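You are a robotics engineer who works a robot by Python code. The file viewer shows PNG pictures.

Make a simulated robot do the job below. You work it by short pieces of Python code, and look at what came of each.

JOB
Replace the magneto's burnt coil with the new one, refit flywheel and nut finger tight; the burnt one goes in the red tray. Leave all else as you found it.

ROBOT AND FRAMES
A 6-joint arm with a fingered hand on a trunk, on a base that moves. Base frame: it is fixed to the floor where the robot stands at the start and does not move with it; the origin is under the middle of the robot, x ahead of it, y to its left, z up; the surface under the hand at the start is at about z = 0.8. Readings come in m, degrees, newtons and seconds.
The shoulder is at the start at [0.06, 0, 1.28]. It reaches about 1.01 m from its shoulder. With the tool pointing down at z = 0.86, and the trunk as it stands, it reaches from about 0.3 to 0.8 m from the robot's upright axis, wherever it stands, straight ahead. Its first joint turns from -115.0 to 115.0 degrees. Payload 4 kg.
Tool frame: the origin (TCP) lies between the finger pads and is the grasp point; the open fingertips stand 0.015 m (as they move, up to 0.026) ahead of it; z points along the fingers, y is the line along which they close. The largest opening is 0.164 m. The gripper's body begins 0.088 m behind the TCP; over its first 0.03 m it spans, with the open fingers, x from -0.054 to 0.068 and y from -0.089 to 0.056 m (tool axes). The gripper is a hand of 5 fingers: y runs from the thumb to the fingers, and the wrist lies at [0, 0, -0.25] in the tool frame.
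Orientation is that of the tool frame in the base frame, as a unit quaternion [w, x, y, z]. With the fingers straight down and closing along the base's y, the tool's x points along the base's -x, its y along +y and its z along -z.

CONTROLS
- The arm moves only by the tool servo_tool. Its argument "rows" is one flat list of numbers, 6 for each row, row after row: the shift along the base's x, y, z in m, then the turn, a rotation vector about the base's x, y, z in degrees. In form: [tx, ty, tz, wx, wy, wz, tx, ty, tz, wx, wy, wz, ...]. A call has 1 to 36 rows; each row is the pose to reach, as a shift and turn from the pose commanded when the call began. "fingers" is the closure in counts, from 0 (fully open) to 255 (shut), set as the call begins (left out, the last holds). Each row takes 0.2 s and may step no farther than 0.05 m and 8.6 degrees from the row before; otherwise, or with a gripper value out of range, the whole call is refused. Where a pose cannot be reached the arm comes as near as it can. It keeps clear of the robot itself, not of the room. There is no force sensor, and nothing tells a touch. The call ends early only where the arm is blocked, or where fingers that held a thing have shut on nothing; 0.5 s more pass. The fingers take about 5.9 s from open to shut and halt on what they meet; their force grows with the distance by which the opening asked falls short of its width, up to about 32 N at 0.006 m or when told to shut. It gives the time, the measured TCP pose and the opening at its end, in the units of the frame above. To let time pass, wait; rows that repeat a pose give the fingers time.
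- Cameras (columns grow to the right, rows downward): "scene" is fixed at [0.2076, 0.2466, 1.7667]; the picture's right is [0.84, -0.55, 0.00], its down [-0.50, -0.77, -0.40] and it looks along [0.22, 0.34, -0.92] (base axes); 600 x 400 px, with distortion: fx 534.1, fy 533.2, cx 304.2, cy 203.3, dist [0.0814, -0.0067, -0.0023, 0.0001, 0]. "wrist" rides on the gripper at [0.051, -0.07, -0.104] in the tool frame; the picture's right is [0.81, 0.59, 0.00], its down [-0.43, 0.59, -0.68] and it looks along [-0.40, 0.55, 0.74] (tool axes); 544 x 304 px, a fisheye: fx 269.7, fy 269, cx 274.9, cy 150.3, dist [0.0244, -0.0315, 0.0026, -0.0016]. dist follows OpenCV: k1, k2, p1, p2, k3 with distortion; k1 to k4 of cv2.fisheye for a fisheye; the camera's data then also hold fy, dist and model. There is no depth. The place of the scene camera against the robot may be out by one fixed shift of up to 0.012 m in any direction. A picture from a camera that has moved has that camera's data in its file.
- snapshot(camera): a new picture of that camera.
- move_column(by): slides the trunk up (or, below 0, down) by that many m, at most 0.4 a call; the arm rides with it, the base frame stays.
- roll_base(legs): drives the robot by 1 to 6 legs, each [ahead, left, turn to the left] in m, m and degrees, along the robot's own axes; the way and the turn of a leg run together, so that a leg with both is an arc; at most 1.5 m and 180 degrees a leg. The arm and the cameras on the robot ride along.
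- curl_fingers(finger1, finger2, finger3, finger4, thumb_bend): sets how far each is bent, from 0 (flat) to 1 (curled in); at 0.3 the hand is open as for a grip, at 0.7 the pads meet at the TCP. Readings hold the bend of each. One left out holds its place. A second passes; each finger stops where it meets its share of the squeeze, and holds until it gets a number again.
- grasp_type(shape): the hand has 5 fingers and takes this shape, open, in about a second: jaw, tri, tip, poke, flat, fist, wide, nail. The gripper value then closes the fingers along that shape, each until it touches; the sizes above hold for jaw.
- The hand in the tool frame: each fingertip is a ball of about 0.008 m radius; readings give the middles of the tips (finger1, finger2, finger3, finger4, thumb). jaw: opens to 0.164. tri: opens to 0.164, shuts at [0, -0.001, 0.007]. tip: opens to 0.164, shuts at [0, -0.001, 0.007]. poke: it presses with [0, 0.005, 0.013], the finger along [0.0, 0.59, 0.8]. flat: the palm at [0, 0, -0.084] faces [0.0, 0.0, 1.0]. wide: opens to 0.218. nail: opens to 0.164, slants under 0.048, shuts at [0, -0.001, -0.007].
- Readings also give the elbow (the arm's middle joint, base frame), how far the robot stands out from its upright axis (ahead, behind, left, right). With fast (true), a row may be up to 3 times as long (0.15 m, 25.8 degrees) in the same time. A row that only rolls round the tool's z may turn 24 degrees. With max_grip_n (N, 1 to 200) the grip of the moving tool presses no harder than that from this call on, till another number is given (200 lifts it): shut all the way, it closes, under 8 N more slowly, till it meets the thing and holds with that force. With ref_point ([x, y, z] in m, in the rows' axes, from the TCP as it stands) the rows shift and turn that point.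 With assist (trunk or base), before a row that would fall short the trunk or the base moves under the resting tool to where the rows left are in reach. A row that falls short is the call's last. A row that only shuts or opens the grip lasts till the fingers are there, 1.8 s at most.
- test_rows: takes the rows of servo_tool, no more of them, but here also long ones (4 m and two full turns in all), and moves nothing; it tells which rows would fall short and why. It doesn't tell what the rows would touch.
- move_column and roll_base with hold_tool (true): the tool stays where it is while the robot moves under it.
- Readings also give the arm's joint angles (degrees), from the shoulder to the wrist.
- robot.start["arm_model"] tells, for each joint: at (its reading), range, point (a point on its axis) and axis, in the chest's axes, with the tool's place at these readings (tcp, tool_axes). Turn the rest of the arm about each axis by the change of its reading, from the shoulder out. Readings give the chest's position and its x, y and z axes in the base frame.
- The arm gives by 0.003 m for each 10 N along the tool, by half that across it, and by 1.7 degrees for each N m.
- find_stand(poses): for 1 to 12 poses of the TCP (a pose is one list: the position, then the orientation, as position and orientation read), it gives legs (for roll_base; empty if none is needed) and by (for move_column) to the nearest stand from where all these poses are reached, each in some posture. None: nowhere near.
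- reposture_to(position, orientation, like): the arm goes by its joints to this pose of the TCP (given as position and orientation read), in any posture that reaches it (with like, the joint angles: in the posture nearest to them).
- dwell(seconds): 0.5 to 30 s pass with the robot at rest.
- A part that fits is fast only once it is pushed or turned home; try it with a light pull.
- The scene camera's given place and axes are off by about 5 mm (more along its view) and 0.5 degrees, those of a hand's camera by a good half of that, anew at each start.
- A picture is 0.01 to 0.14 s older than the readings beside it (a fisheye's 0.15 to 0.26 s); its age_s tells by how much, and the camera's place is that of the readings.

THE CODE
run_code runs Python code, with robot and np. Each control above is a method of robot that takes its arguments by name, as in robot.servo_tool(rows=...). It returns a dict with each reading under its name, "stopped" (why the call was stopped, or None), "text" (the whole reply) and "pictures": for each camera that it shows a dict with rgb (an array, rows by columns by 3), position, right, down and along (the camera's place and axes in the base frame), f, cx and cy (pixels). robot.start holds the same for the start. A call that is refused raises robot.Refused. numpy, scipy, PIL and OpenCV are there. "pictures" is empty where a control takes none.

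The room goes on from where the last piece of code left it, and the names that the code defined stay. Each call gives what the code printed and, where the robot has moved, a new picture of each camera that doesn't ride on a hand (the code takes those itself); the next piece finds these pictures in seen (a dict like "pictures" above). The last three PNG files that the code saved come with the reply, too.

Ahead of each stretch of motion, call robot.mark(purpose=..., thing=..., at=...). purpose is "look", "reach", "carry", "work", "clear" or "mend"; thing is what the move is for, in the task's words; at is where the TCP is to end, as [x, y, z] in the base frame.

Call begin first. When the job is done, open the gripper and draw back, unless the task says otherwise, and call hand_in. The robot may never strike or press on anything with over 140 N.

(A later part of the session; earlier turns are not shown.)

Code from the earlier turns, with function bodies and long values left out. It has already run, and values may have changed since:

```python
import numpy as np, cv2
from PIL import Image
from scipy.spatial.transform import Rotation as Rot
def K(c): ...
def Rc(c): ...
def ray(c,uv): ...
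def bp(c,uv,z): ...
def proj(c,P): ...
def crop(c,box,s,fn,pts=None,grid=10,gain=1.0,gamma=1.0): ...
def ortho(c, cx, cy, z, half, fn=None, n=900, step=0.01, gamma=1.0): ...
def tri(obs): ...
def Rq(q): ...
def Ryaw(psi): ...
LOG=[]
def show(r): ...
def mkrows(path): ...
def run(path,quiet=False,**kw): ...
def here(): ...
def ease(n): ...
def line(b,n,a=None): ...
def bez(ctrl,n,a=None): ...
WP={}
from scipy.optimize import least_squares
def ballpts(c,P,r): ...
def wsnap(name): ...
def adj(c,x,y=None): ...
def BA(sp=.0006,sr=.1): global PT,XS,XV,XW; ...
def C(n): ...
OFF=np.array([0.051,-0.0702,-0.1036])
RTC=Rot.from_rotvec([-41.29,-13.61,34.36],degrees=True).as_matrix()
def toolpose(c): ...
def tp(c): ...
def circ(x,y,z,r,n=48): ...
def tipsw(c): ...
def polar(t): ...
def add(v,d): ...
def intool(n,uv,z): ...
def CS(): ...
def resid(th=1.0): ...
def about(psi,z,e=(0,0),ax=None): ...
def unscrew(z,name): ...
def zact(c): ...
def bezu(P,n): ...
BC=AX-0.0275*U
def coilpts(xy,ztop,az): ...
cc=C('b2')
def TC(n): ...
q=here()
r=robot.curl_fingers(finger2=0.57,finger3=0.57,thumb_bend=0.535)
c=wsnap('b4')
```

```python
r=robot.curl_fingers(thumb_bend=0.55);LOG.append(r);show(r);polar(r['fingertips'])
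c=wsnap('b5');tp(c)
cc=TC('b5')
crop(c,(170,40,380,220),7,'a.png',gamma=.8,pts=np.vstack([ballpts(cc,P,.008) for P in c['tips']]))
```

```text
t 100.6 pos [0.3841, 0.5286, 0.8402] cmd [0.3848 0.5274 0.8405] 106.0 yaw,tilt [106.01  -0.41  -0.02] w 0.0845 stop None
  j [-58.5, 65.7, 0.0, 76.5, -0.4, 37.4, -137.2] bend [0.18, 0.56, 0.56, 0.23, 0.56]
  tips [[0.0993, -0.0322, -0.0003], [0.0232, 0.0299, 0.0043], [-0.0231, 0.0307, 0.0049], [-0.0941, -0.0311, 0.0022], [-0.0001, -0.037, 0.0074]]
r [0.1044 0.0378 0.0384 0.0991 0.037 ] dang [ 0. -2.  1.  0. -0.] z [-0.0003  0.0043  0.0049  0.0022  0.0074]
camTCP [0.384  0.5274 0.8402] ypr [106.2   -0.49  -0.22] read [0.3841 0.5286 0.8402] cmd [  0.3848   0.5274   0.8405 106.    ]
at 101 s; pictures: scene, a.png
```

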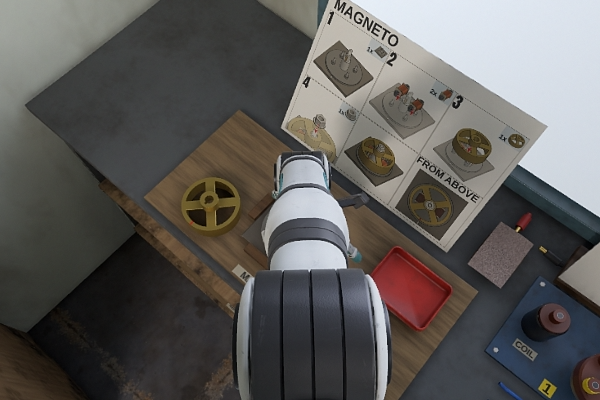

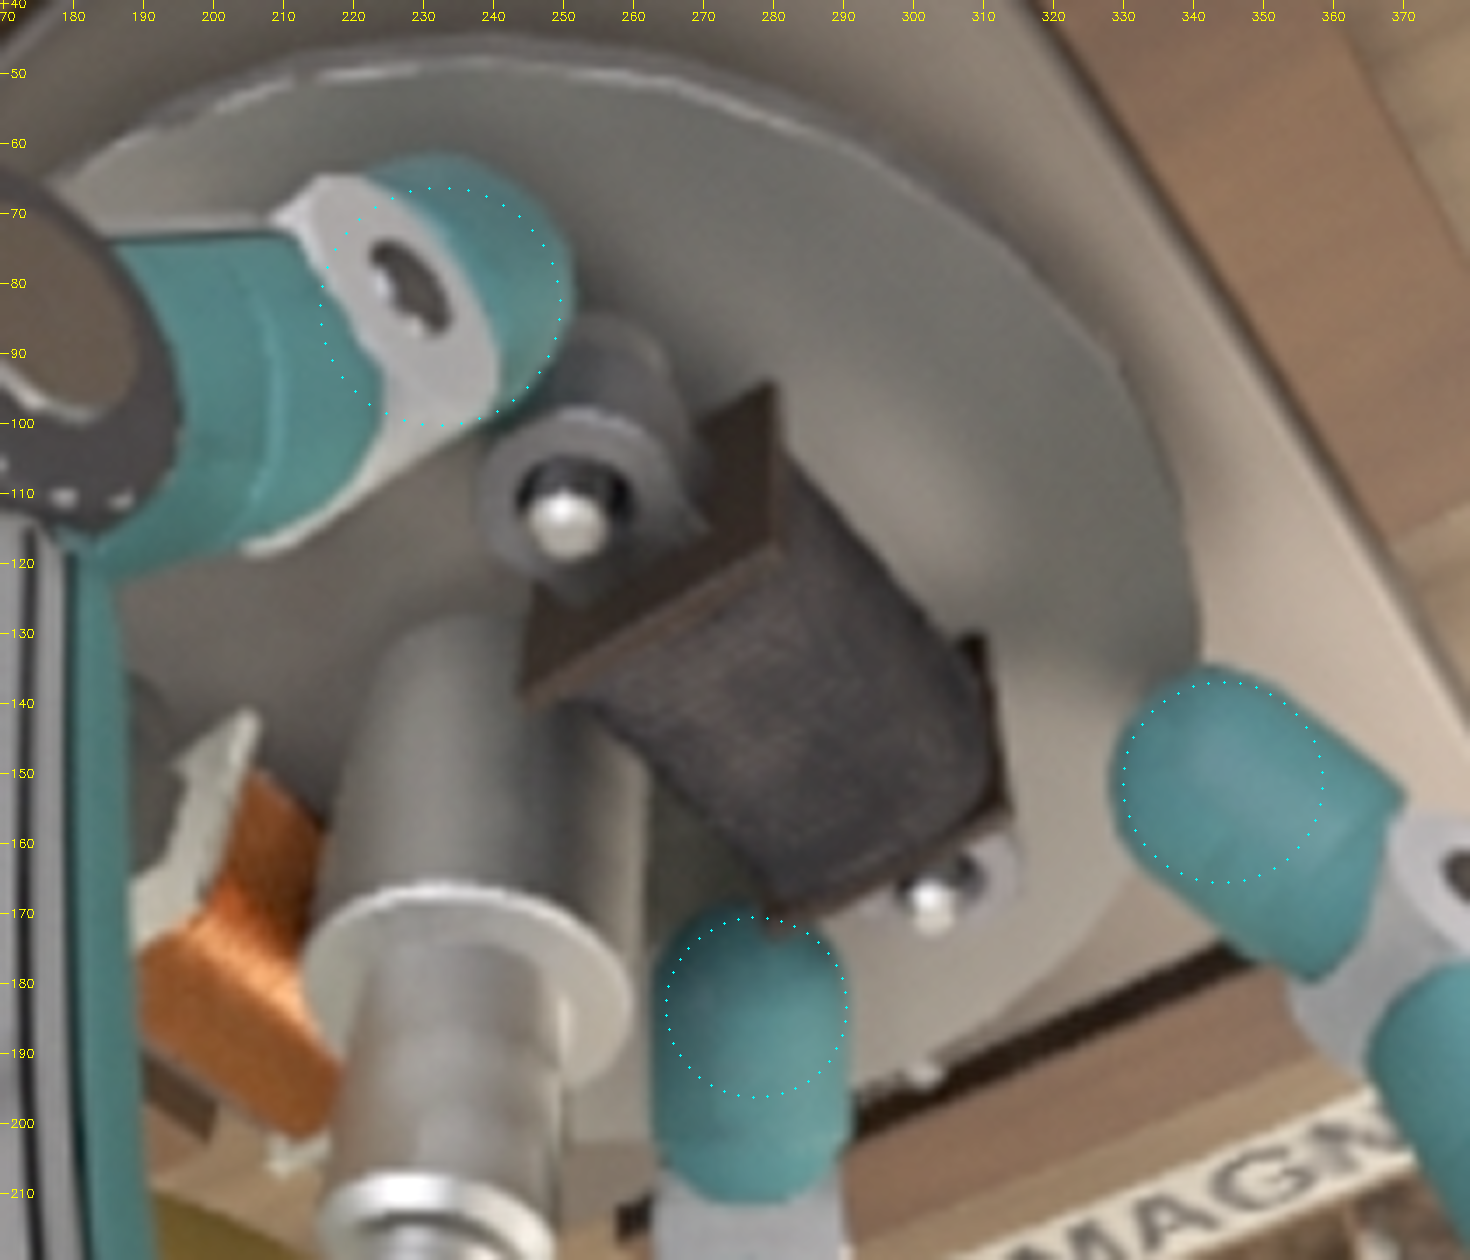

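```python
robot.mark(purpose='reach',thing='burnt coil',at=[*map(float,BC),0.841])
r=robot.curl_fingers(finger2=0.65,finger3=0.65);LOG.append(r);show(r);polar(r['fingertips'])
c=wsnap('b6');tp(c)
cc=TC('b6')
crop(c,(170,40,380,220),7,'a.png',gamma=.8,pts=np.vstack([ballpts(cc,P,.008) for P in c['tips']]))
```

```text
t 101.9 pos [0.3829, 0.5285, 0.844] cmd [0.3848 0.5274 0.8405] 106.0 yaw,tilt [106.01   0.    -0.  ] w 0.0846 stop None
  j [-58.4, 65.7, 0.0, 76.3, 0.2, 37.8, -137.8] bend [0.18, 0.61, 0.61, 0.23, 0.54]
  tips [[0.0993, -0.0322, -0.0003], [0.0152, 0.0202, 0.0073], [-0.0148, 0.0196, 0.0066], [-0.0941, -0.0311, 0.0022], [0.0, -0.0386, 0.0059]]
r [0.1044 0.0253 0.0246 0.0991 0.0386] dang [ 0. -1.  1.  0.  0.] z [-0.0003  0.0073  0.0066  0.0022  0.0059]
camTCP [0.3825 0.5297 0.8429] ypr [106.08  -0.02  -0.11] read [0.3829 0.5285 0.844 ] cmd [  0.3848   0.5274   0.8405 106.    ]
at 102 s; pictures: scene, a.png
```

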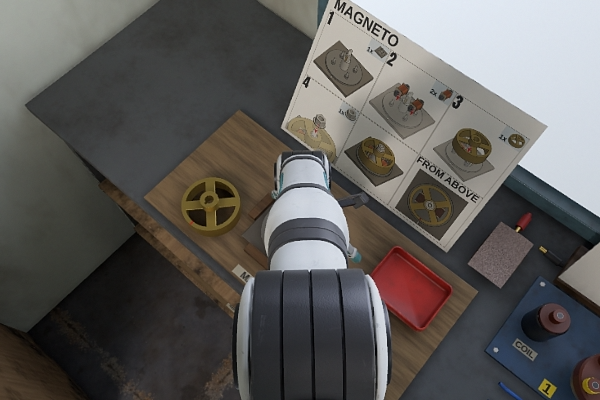

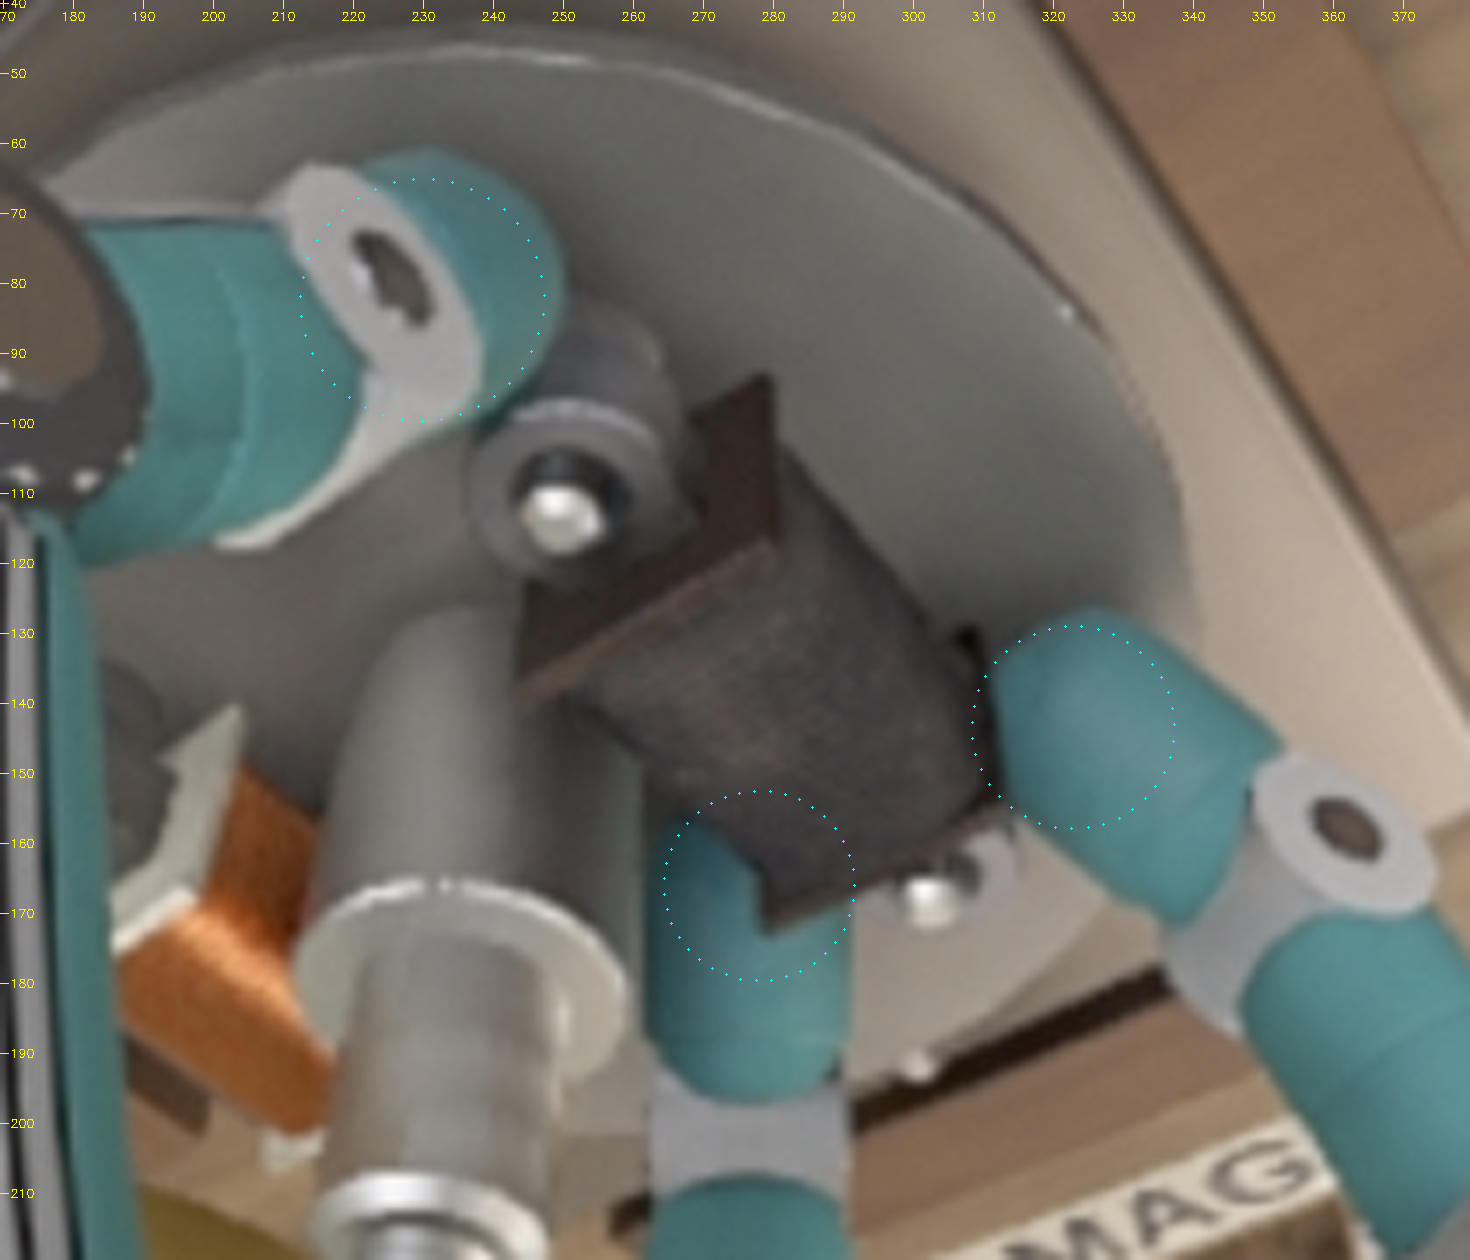

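```python
TRAY=np.array([0.498,0.351])
robot.mark(purpose='carry',thing='burnt coil',at=[0.498,0.351,0.832])
h=here();q=h+[0,0,.018,0]
r=run(line(q,6)+[q,q]);polar(r['fingertips'])
c=wsnap('b7');tp(c)
crop(c,(170,40,380,220),7,'a.png',gamma=.8)
crop(c,(0,0,544,304),3,'c.png',pts=proj(C('b7'),list(PT.values())),grid=20)
```

```text
t 103.8 pos [0.3837, 0.5268, 0.8582] cmd [0.3848 0.5274 0.8585] 106.0 yaw,tilt [106.01   0.14  -0.18] w 0.0846 stop None
  j [-58.3, 63.6, 0.0, 77.7, 0.1, 38.8, -137.7] bend [0.18, 0.62, 0.61, 0.23, 0.55]
  tips [[0.0993, -0.0322, -0.0003], [0.0136, 0.018, 0.0091], [-0.0142, 0.0186, 0.0111], [-0.0941, -0.0311, 0.0022], [0.0, -0.0386, 0.0059]]
r [0.1044 0.0226 0.0234 0.0991 0.0386] dang [ 0. -1.  1.  0.  0.] z [-0.0003  0.0091  0.0111  0.0022  0.0059]
camTCP [0.3836 0.5262 0.8572] ypr [106.07   0.12  -0.46] read [0.3837 0.5268 0.8582] cmd [  0.3848   0.5274   0.8585 106.    ]
at 104 s; pictures: scene, a.png, c.png
```

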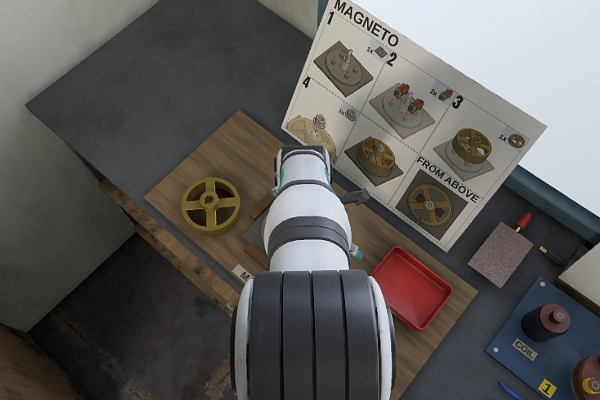

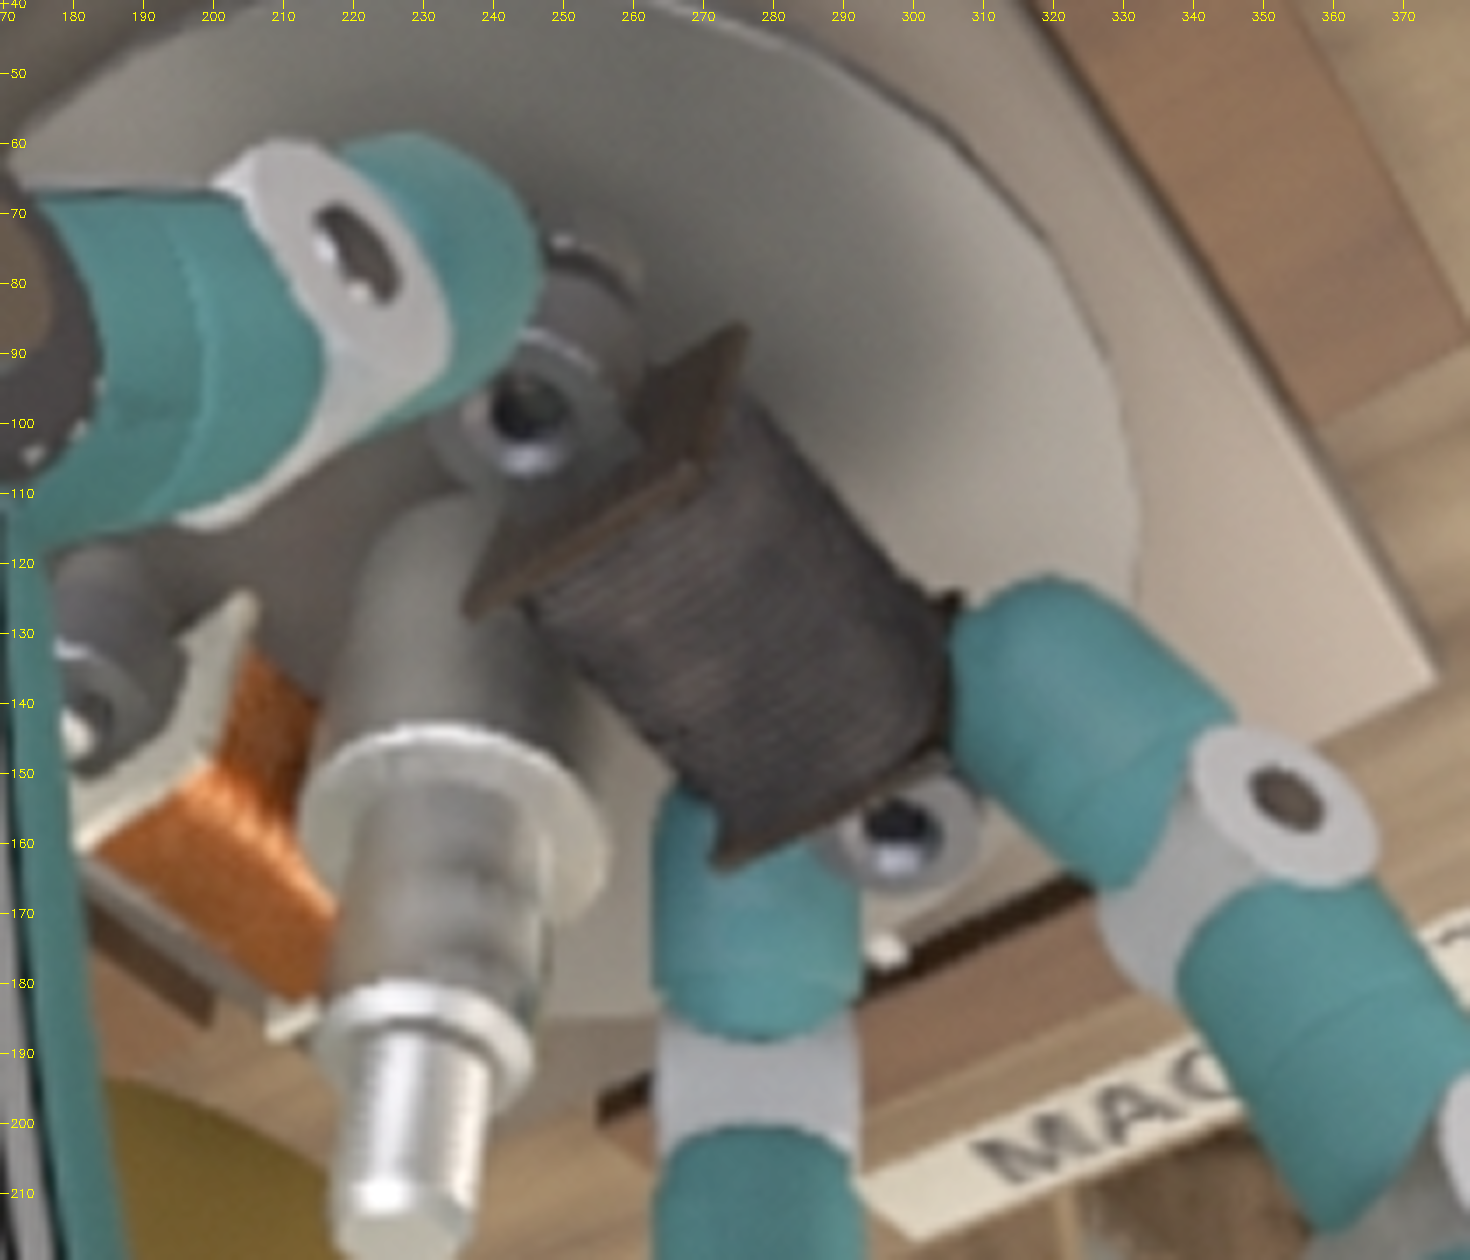

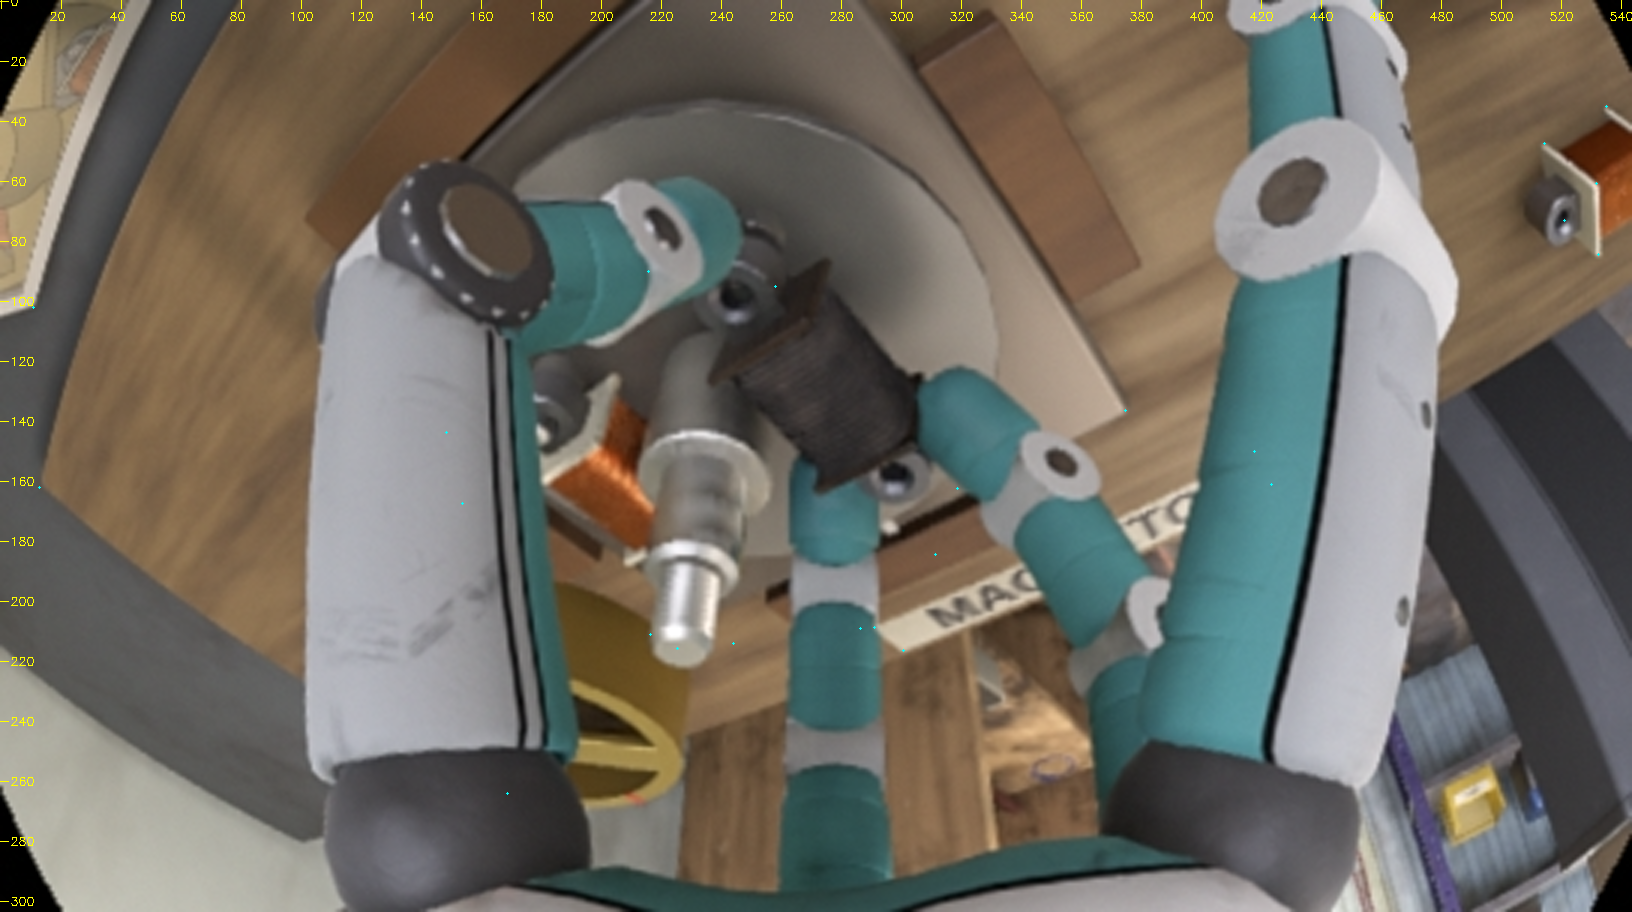

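```python
CM={'hn':(0,-.0226,-.005),'hf':(0,.0226,-.005),'ntl':(-.011,-.0143,-.011),'ntr':(.011,-.0143,-.011),'nbr':(.011,-.0143,.011),'nbl':(-.011,-.0143,.011),'ftl':(-.011,.0143,-.011),'ftr':(.011,.0143,-.011),'fbr':(.011,.0143,.011)}
def coilfit(n,ob,cam=None):
    cc=TC(n) if cam is None else cam;M=np.array([CM[k] for k in ob]);uv=np.array(list(ob.values()))
    s=least_squares(lambda x:(proj(cc,Rot.from_rotvec(x[3:]).apply(M)+x[:3])-uv).ravel(),[0,0,.007,0,0,0],x_scale=[.001]*3+[.05]*3)
    print(n,'centre',s.x[:3],'rot',np.degrees(s.x[3:]).round(1),'rms',np.sqrt(np.mean(s.fun**2)).round(2),'ears',Rot.from_rotvec(s.x[3:]).apply([(0,-.0226,0),(0,.0226,0)])+s.x[:3]);return s.x
coilfit('b2',{'hn':(249,109.7),'hf':(300.5,164.5),'ntl':(240.7,140.3),'ntr':(277.5,118.5),'nbr':(276.3,93.3),'ftr':(310.5,156),'fbr':(306.7,129.3)})
coilfit('b6',{'hn':(251.7,109.7),'hf':(303,164.3),'ntl':(243.5,138.5),'ntr':(280,117),'nbr':(279,93.3),'ftl':(278.5,172.5),'fbr':(308.3,129.3)})
coilfit('b7',{'hn':(245.3,100.3),'hf':(297,158.7),'ntl':(236.3,127),'ntr':(269.5,106),'nbr':(275.3,86.3),'ftl':(272,163.5),'fbr':(306,124.3)})
c=wsnap('b7b');print(c['tips'])
crop(c,(200,55,340,185),10,'a.png',gamma=.65)
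```

```text
b2 centre [-0.001  -0.0011  0.006 ] rot [-0.1 -0.6  0.2] rms 0.51 ears [[-0.0009 -0.0237  0.0061]
 [-0.0011  0.0215  0.006 ]]
b6 centre [-0.0006  0.0007  0.0079] rot [-1.6 -1.7 -0.4] rms 0.38 ears [[-0.0008 -0.0219  0.0085]
 [-0.0004  0.0233  0.0072]]
b7 centre [-0.0023 -0.0017  0.0137] rot [-8.4  3.1 -2.7] rms 0.5 ears [[-0.0033 -0.0241  0.017 ]
 [-0.0014  0.0206  0.0103]]
[[ 0.0993 -0.0322 -0.0003]
 [ 0.0136  0.018   0.0091]
 [-0.0142  0.0186  0.0111]
 [-0.0941 -0.0311  0.0022]
 [ 0.     -0.0386  0.0059]]
at 104 s; pictures: a.png
```

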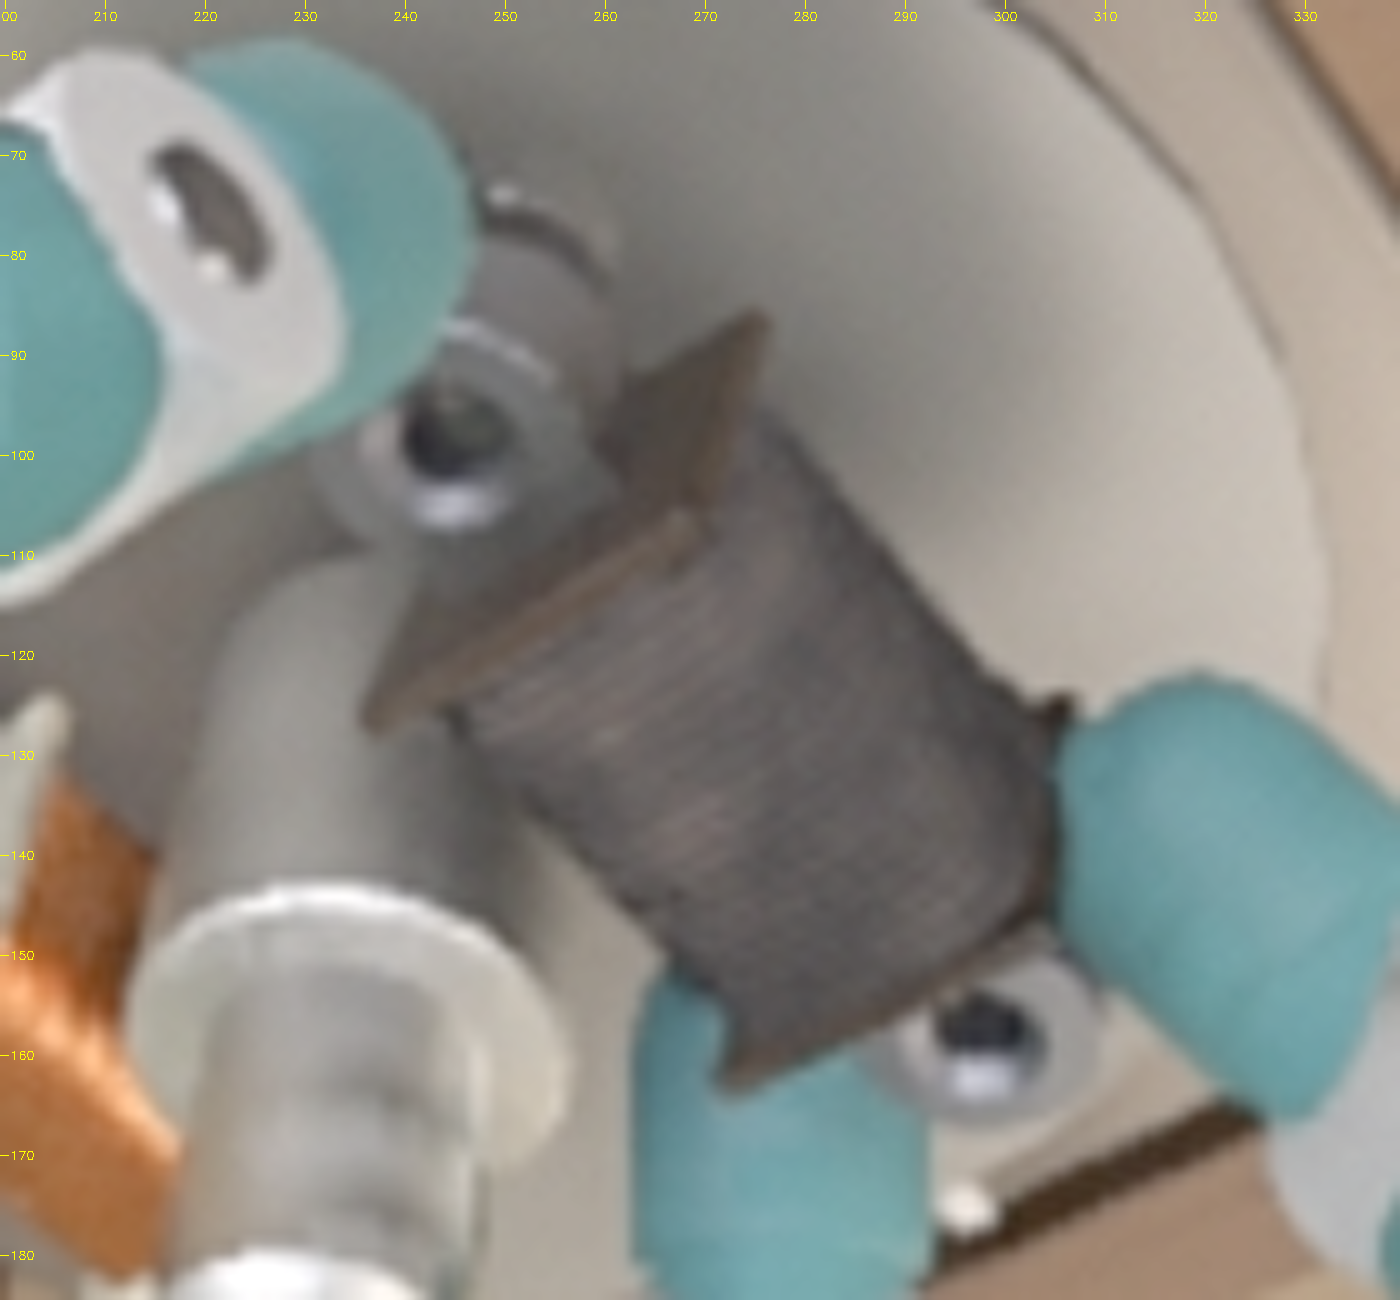

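```python
robot.mark(purpose='mend',thing='burnt coil',at=[*map(float,BC),0.840])
q=about(106,0.8395,ax=BC)
r=run(line(q,6)+[q]);polar(r['fingertips'])
c=wsnap('b8');tp(c)
cc=TC('b8')
crop(c,(200,55,340,185),10,'a.png',gamma=.65,pts=np.vstack([ballpts(cc,P,.008) for P in c['tips']]))
```

```text
t 105.7 pos [0.382, 0.5275, 0.8461] cmd [0.3848 0.5274 0.8395] 106.0 yaw,tilt [105.94   0.6    0.16] w 0.0846 stop None
  j [-58.3, 65.5, 0.0, 76.3, 1.0, 38.3, -138.5] bend [0.18, 0.62, 0.61, 0.23, 0.54]
  tips [[0.0993, -0.0322, -0.0003], [0.0143, 0.0165, 0.0078], [-0.013, 0.0182, 0.011], [-0.0941, -0.0311, 0.0022], [0.0006, -0.0402, 0.0061]]
r [0.1044 0.0218 0.0224 0.0991 0.0402] dang [ 0. -5. -0.  0.  1.] z [-0.0003  0.0078  0.011   0.0022  0.0061]
camTCP [0.3828 0.529  0.8463] ypr [106.23   0.5    0.08] read [0.382  0.5275 0.8461] cmd [  0.3848   0.5274   0.8395 106.    ]
at 106 s; pictures: scene, a.png
```

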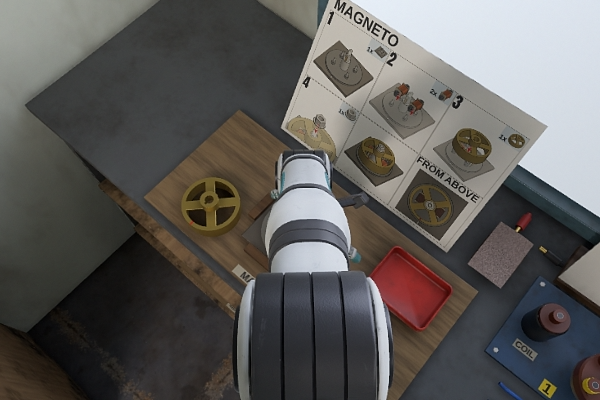

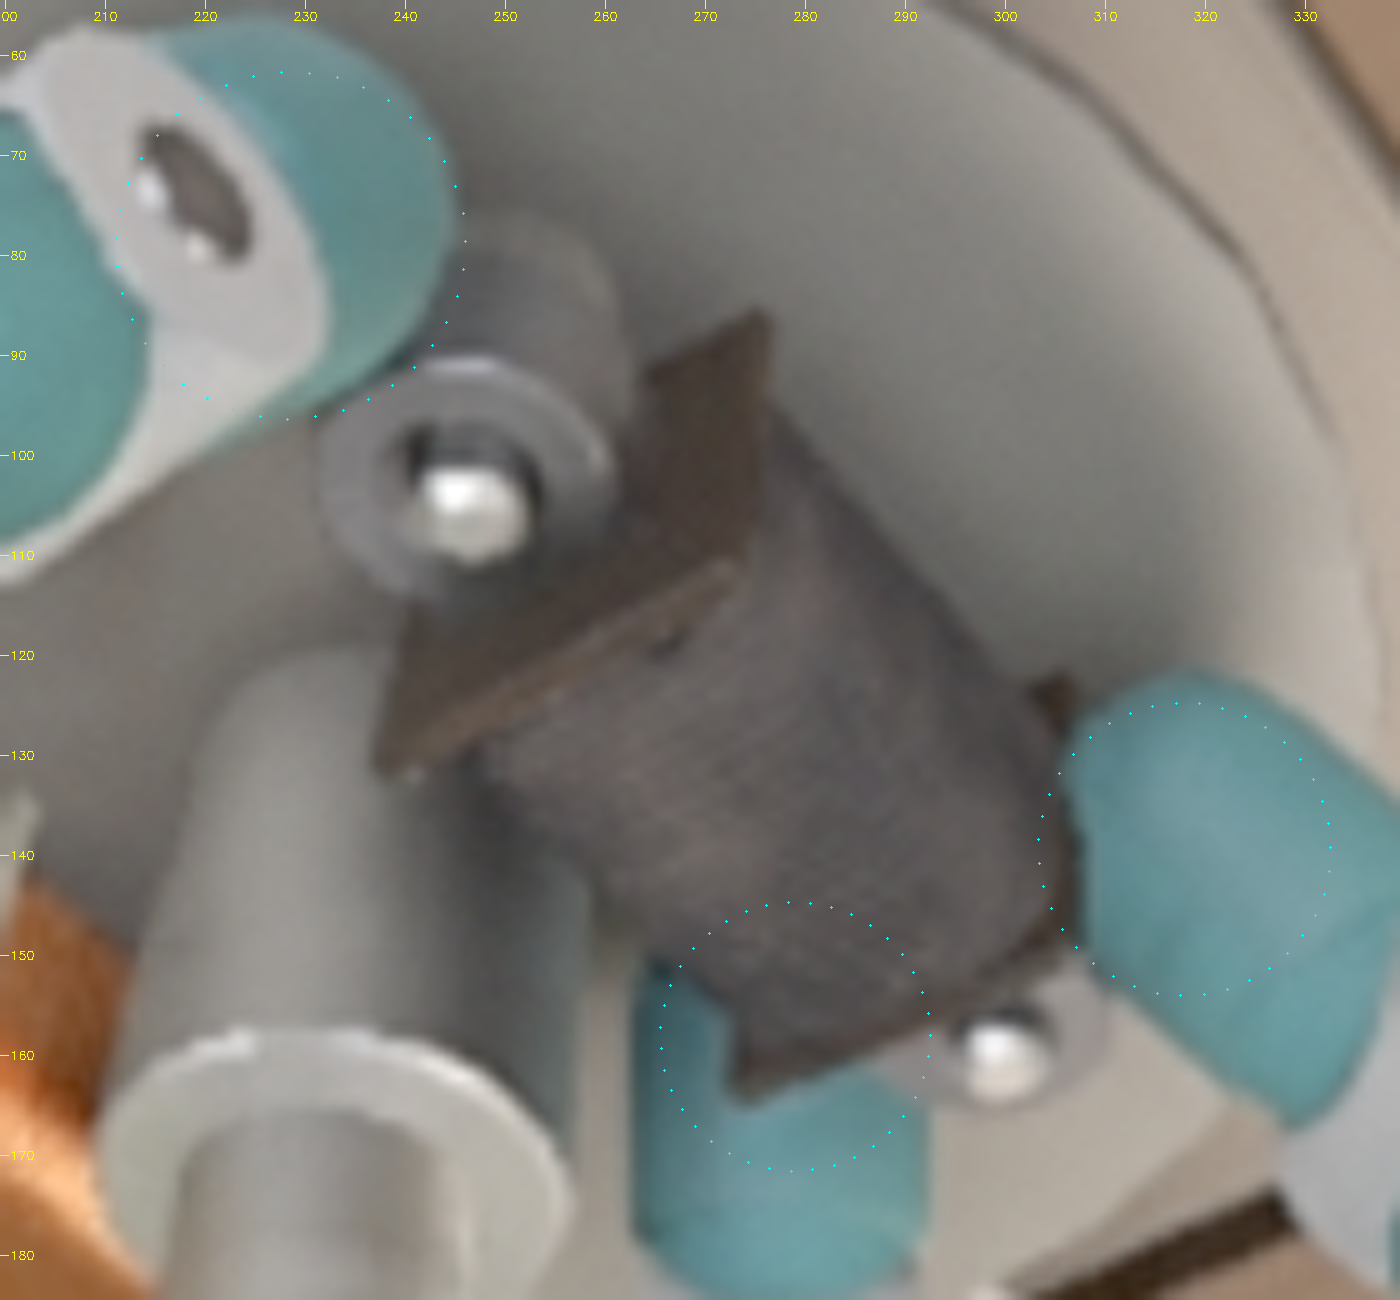

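```python
r=robot.curl_fingers(finger2=0.585,finger3=0.585);LOG.append(r);polar(r['fingertips'])
c=wsnap('b9');tp(c)
r=robot.curl_fingers(finger2=0.66,finger3=0.66,thumb_bend=0.61);LOG.append(r);show(r);polar(r['fingertips'])
c=wsnap('b10');tp(c)
Image.fromarray(np.hstack([crop(WP[n],(200,55,340,185),6,None,gamma=.65) for n in('b9','b10')])).save('b.png')
cc=TC('b10')
crop(c,(200,55,340,185),10,'a.png',gamma=.65,pts=np.vstack([ballpts(cc,P,.008) for P in c['tips']]))
```

```text
r [0.1044 0.0307 0.026  0.0991 0.0391] dang [ 0. -2.  3.  0. -0.] z [-0.0003  0.0086  0.0089  0.0022  0.0078]
camTCP [0.3838 0.5286 0.8438] ypr [106.25   0.28  -0.05] read [0.3843 0.5278 0.8427] cmd [  0.3848   0.5274   0.8395 106.    ]
t 108.3 pos [0.3898, 0.5298, 0.8447] cmd [0.3848 0.5274 0.8395] 106.0 yaw,tilt [106.1    0.07  -0.09] w 0.0845 stop None
  j [-58.2, 65.9, 0.0, 75.4, 0.0, 38.6, -137.9] bend [0.18, 0.59, 0.6, 0.23, 0.6]
  tips [[0.0993, -0.0322, -0.0003], [0.0161, 0.0253, 0.0101], [-0.0174, 0.0215, 0.0066], [-0.0941, -0.0311, 0.0022], [-0.0005, -0.0299, 0.0075]]
r [0.1044 0.03   0.0277 0.0991 0.0299] dang [ 0.  4.  3.  0. -1.] z [-0.0003  0.0101  0.0066  0.0022  0.0075]
camTCP [0.3882 0.5302 0.8447] ypr [106.24   0.03  -0.28] read [0.3898 0.5298 0.8447] cmd [  0.3848   0.5274   0.8395 106.    ]
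at 108 s; pictures: scene, b.png, a.png
```

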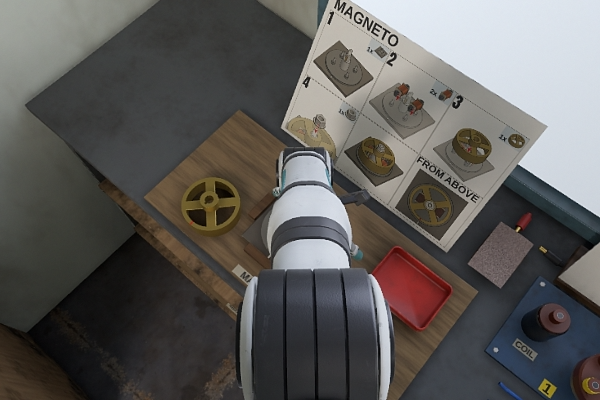

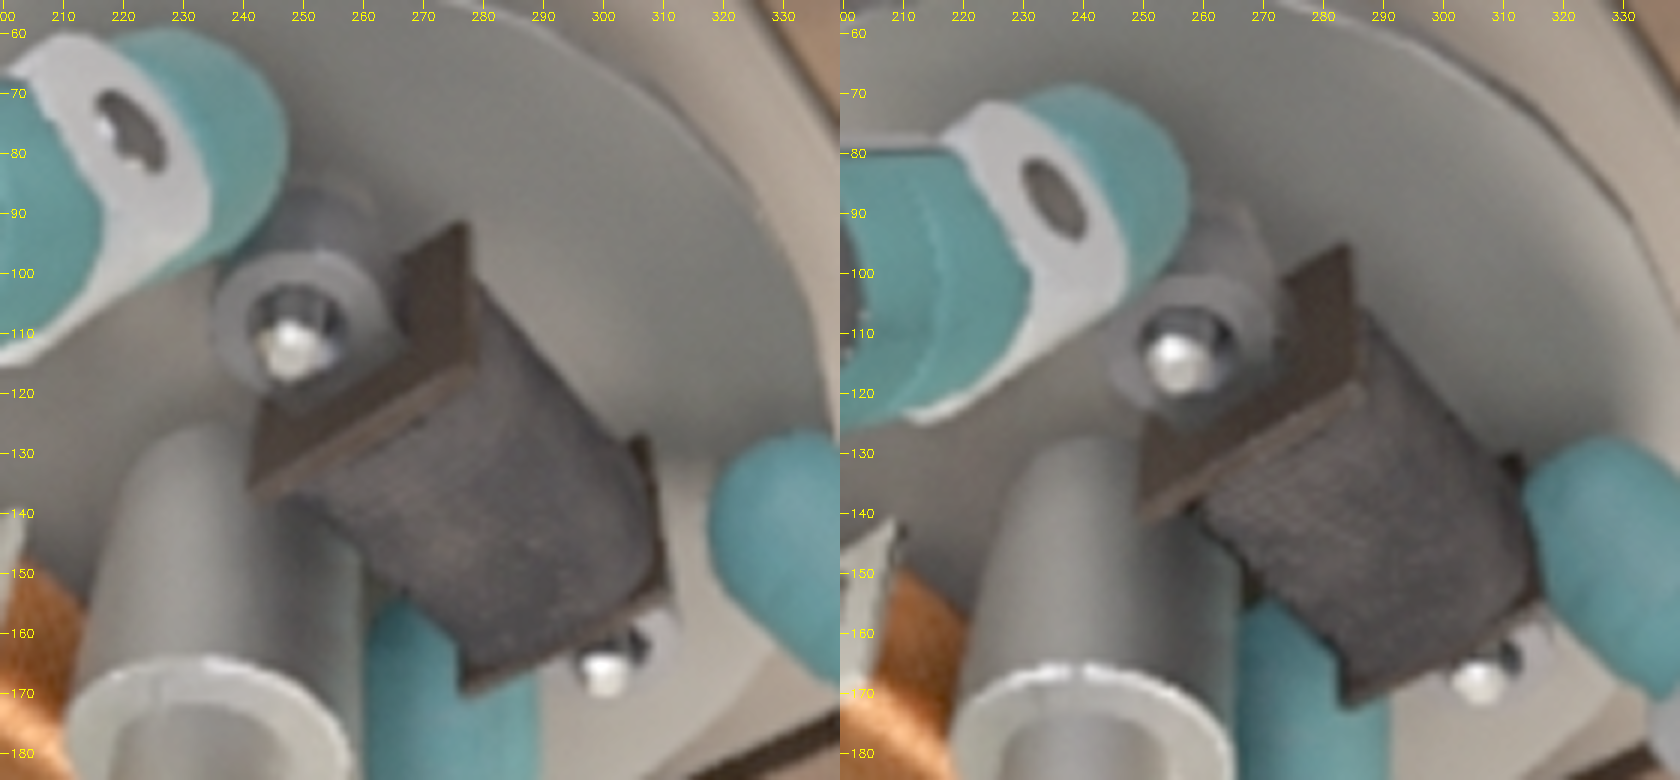

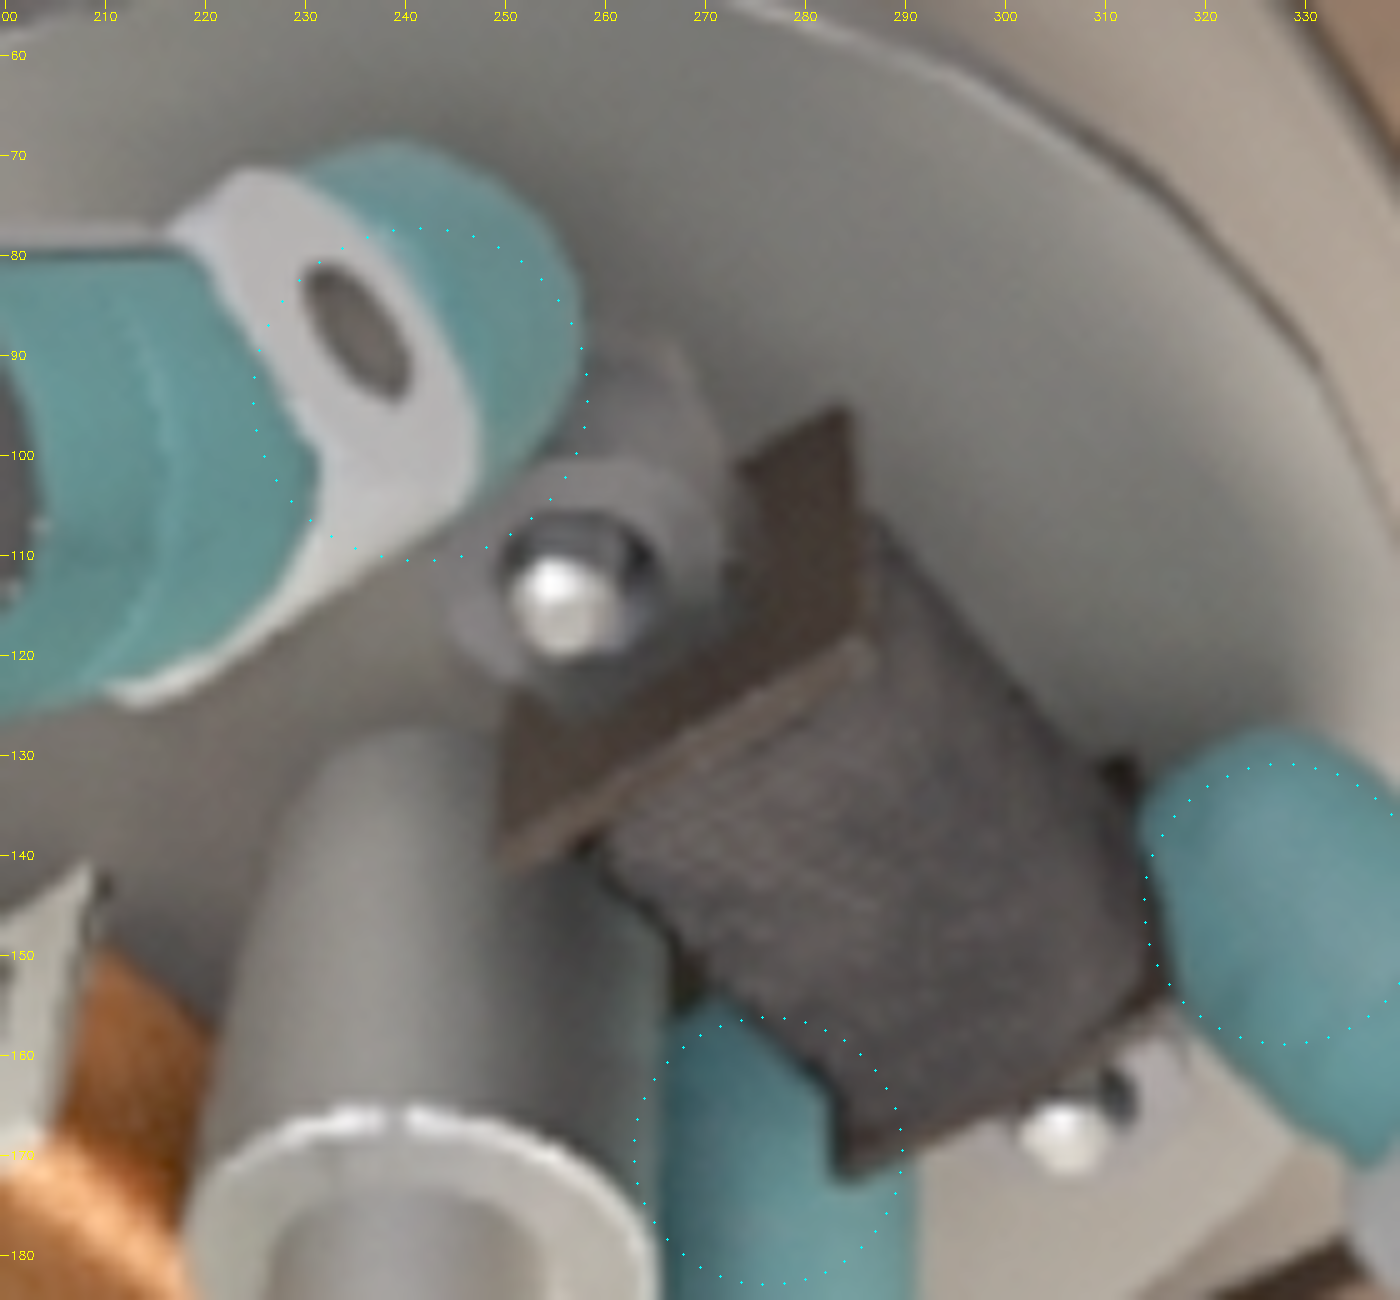

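```python
robot.mark(purpose='carry',thing='burnt coil',at=[0.498,0.351,0.832])
q=np.array([0.3888,0.5293,0.8445,106])
r=run([(here()+q)/2,q,q+[0,0,.002,0],q+[0,0,.004,0],q+[0,0,.006,0],q+[0,0,.006,0]]);polar(r['fingertips'])
c=wsnap('b11');tp(c)
cc=TC('b11')
crop(c,(200,55,340,185),10,'a.png',gamma=.65,pts=np.vstack([ballpts(cc,P,.008) for P in c['tips']]))
```

```text
t 109.9 pos [0.3923, 0.5303, 0.8505] cmd [0.3888 0.5293 0.8505] 106.0 yaw,tilt [106.1   -0.14   0.18] w 0.0845 stop None
  j [-58.0, 65.0, 0.0, 75.9, -0.1, 38.6, -138.1] bend [0.18, 0.57, 0.59, 0.23, 0.61]
  tips [[0.0993, -0.0322, -0.0003], [0.018, 0.0258, 0.0117], [-0.018, 0.0262, 0.0069], [-0.0941, -0.0311, 0.0022], [0.0002, -0.0261, 0.0068]]
r [0.1044 0.0315 0.0318 0.0991 0.0261] dang [ 0.  1. -2.  0.  0.] z [-0.0003  0.0117  0.0069  0.0022  0.0068]
camTCP [0.3927 0.5309 0.8506] ypr [106.23  -0.31   0.01] read [0.3923 0.5303 0.8505] cmd [  0.3888   0.5293   0.8505 106.    ]
at 110 s; pictures: scene, a.png
```

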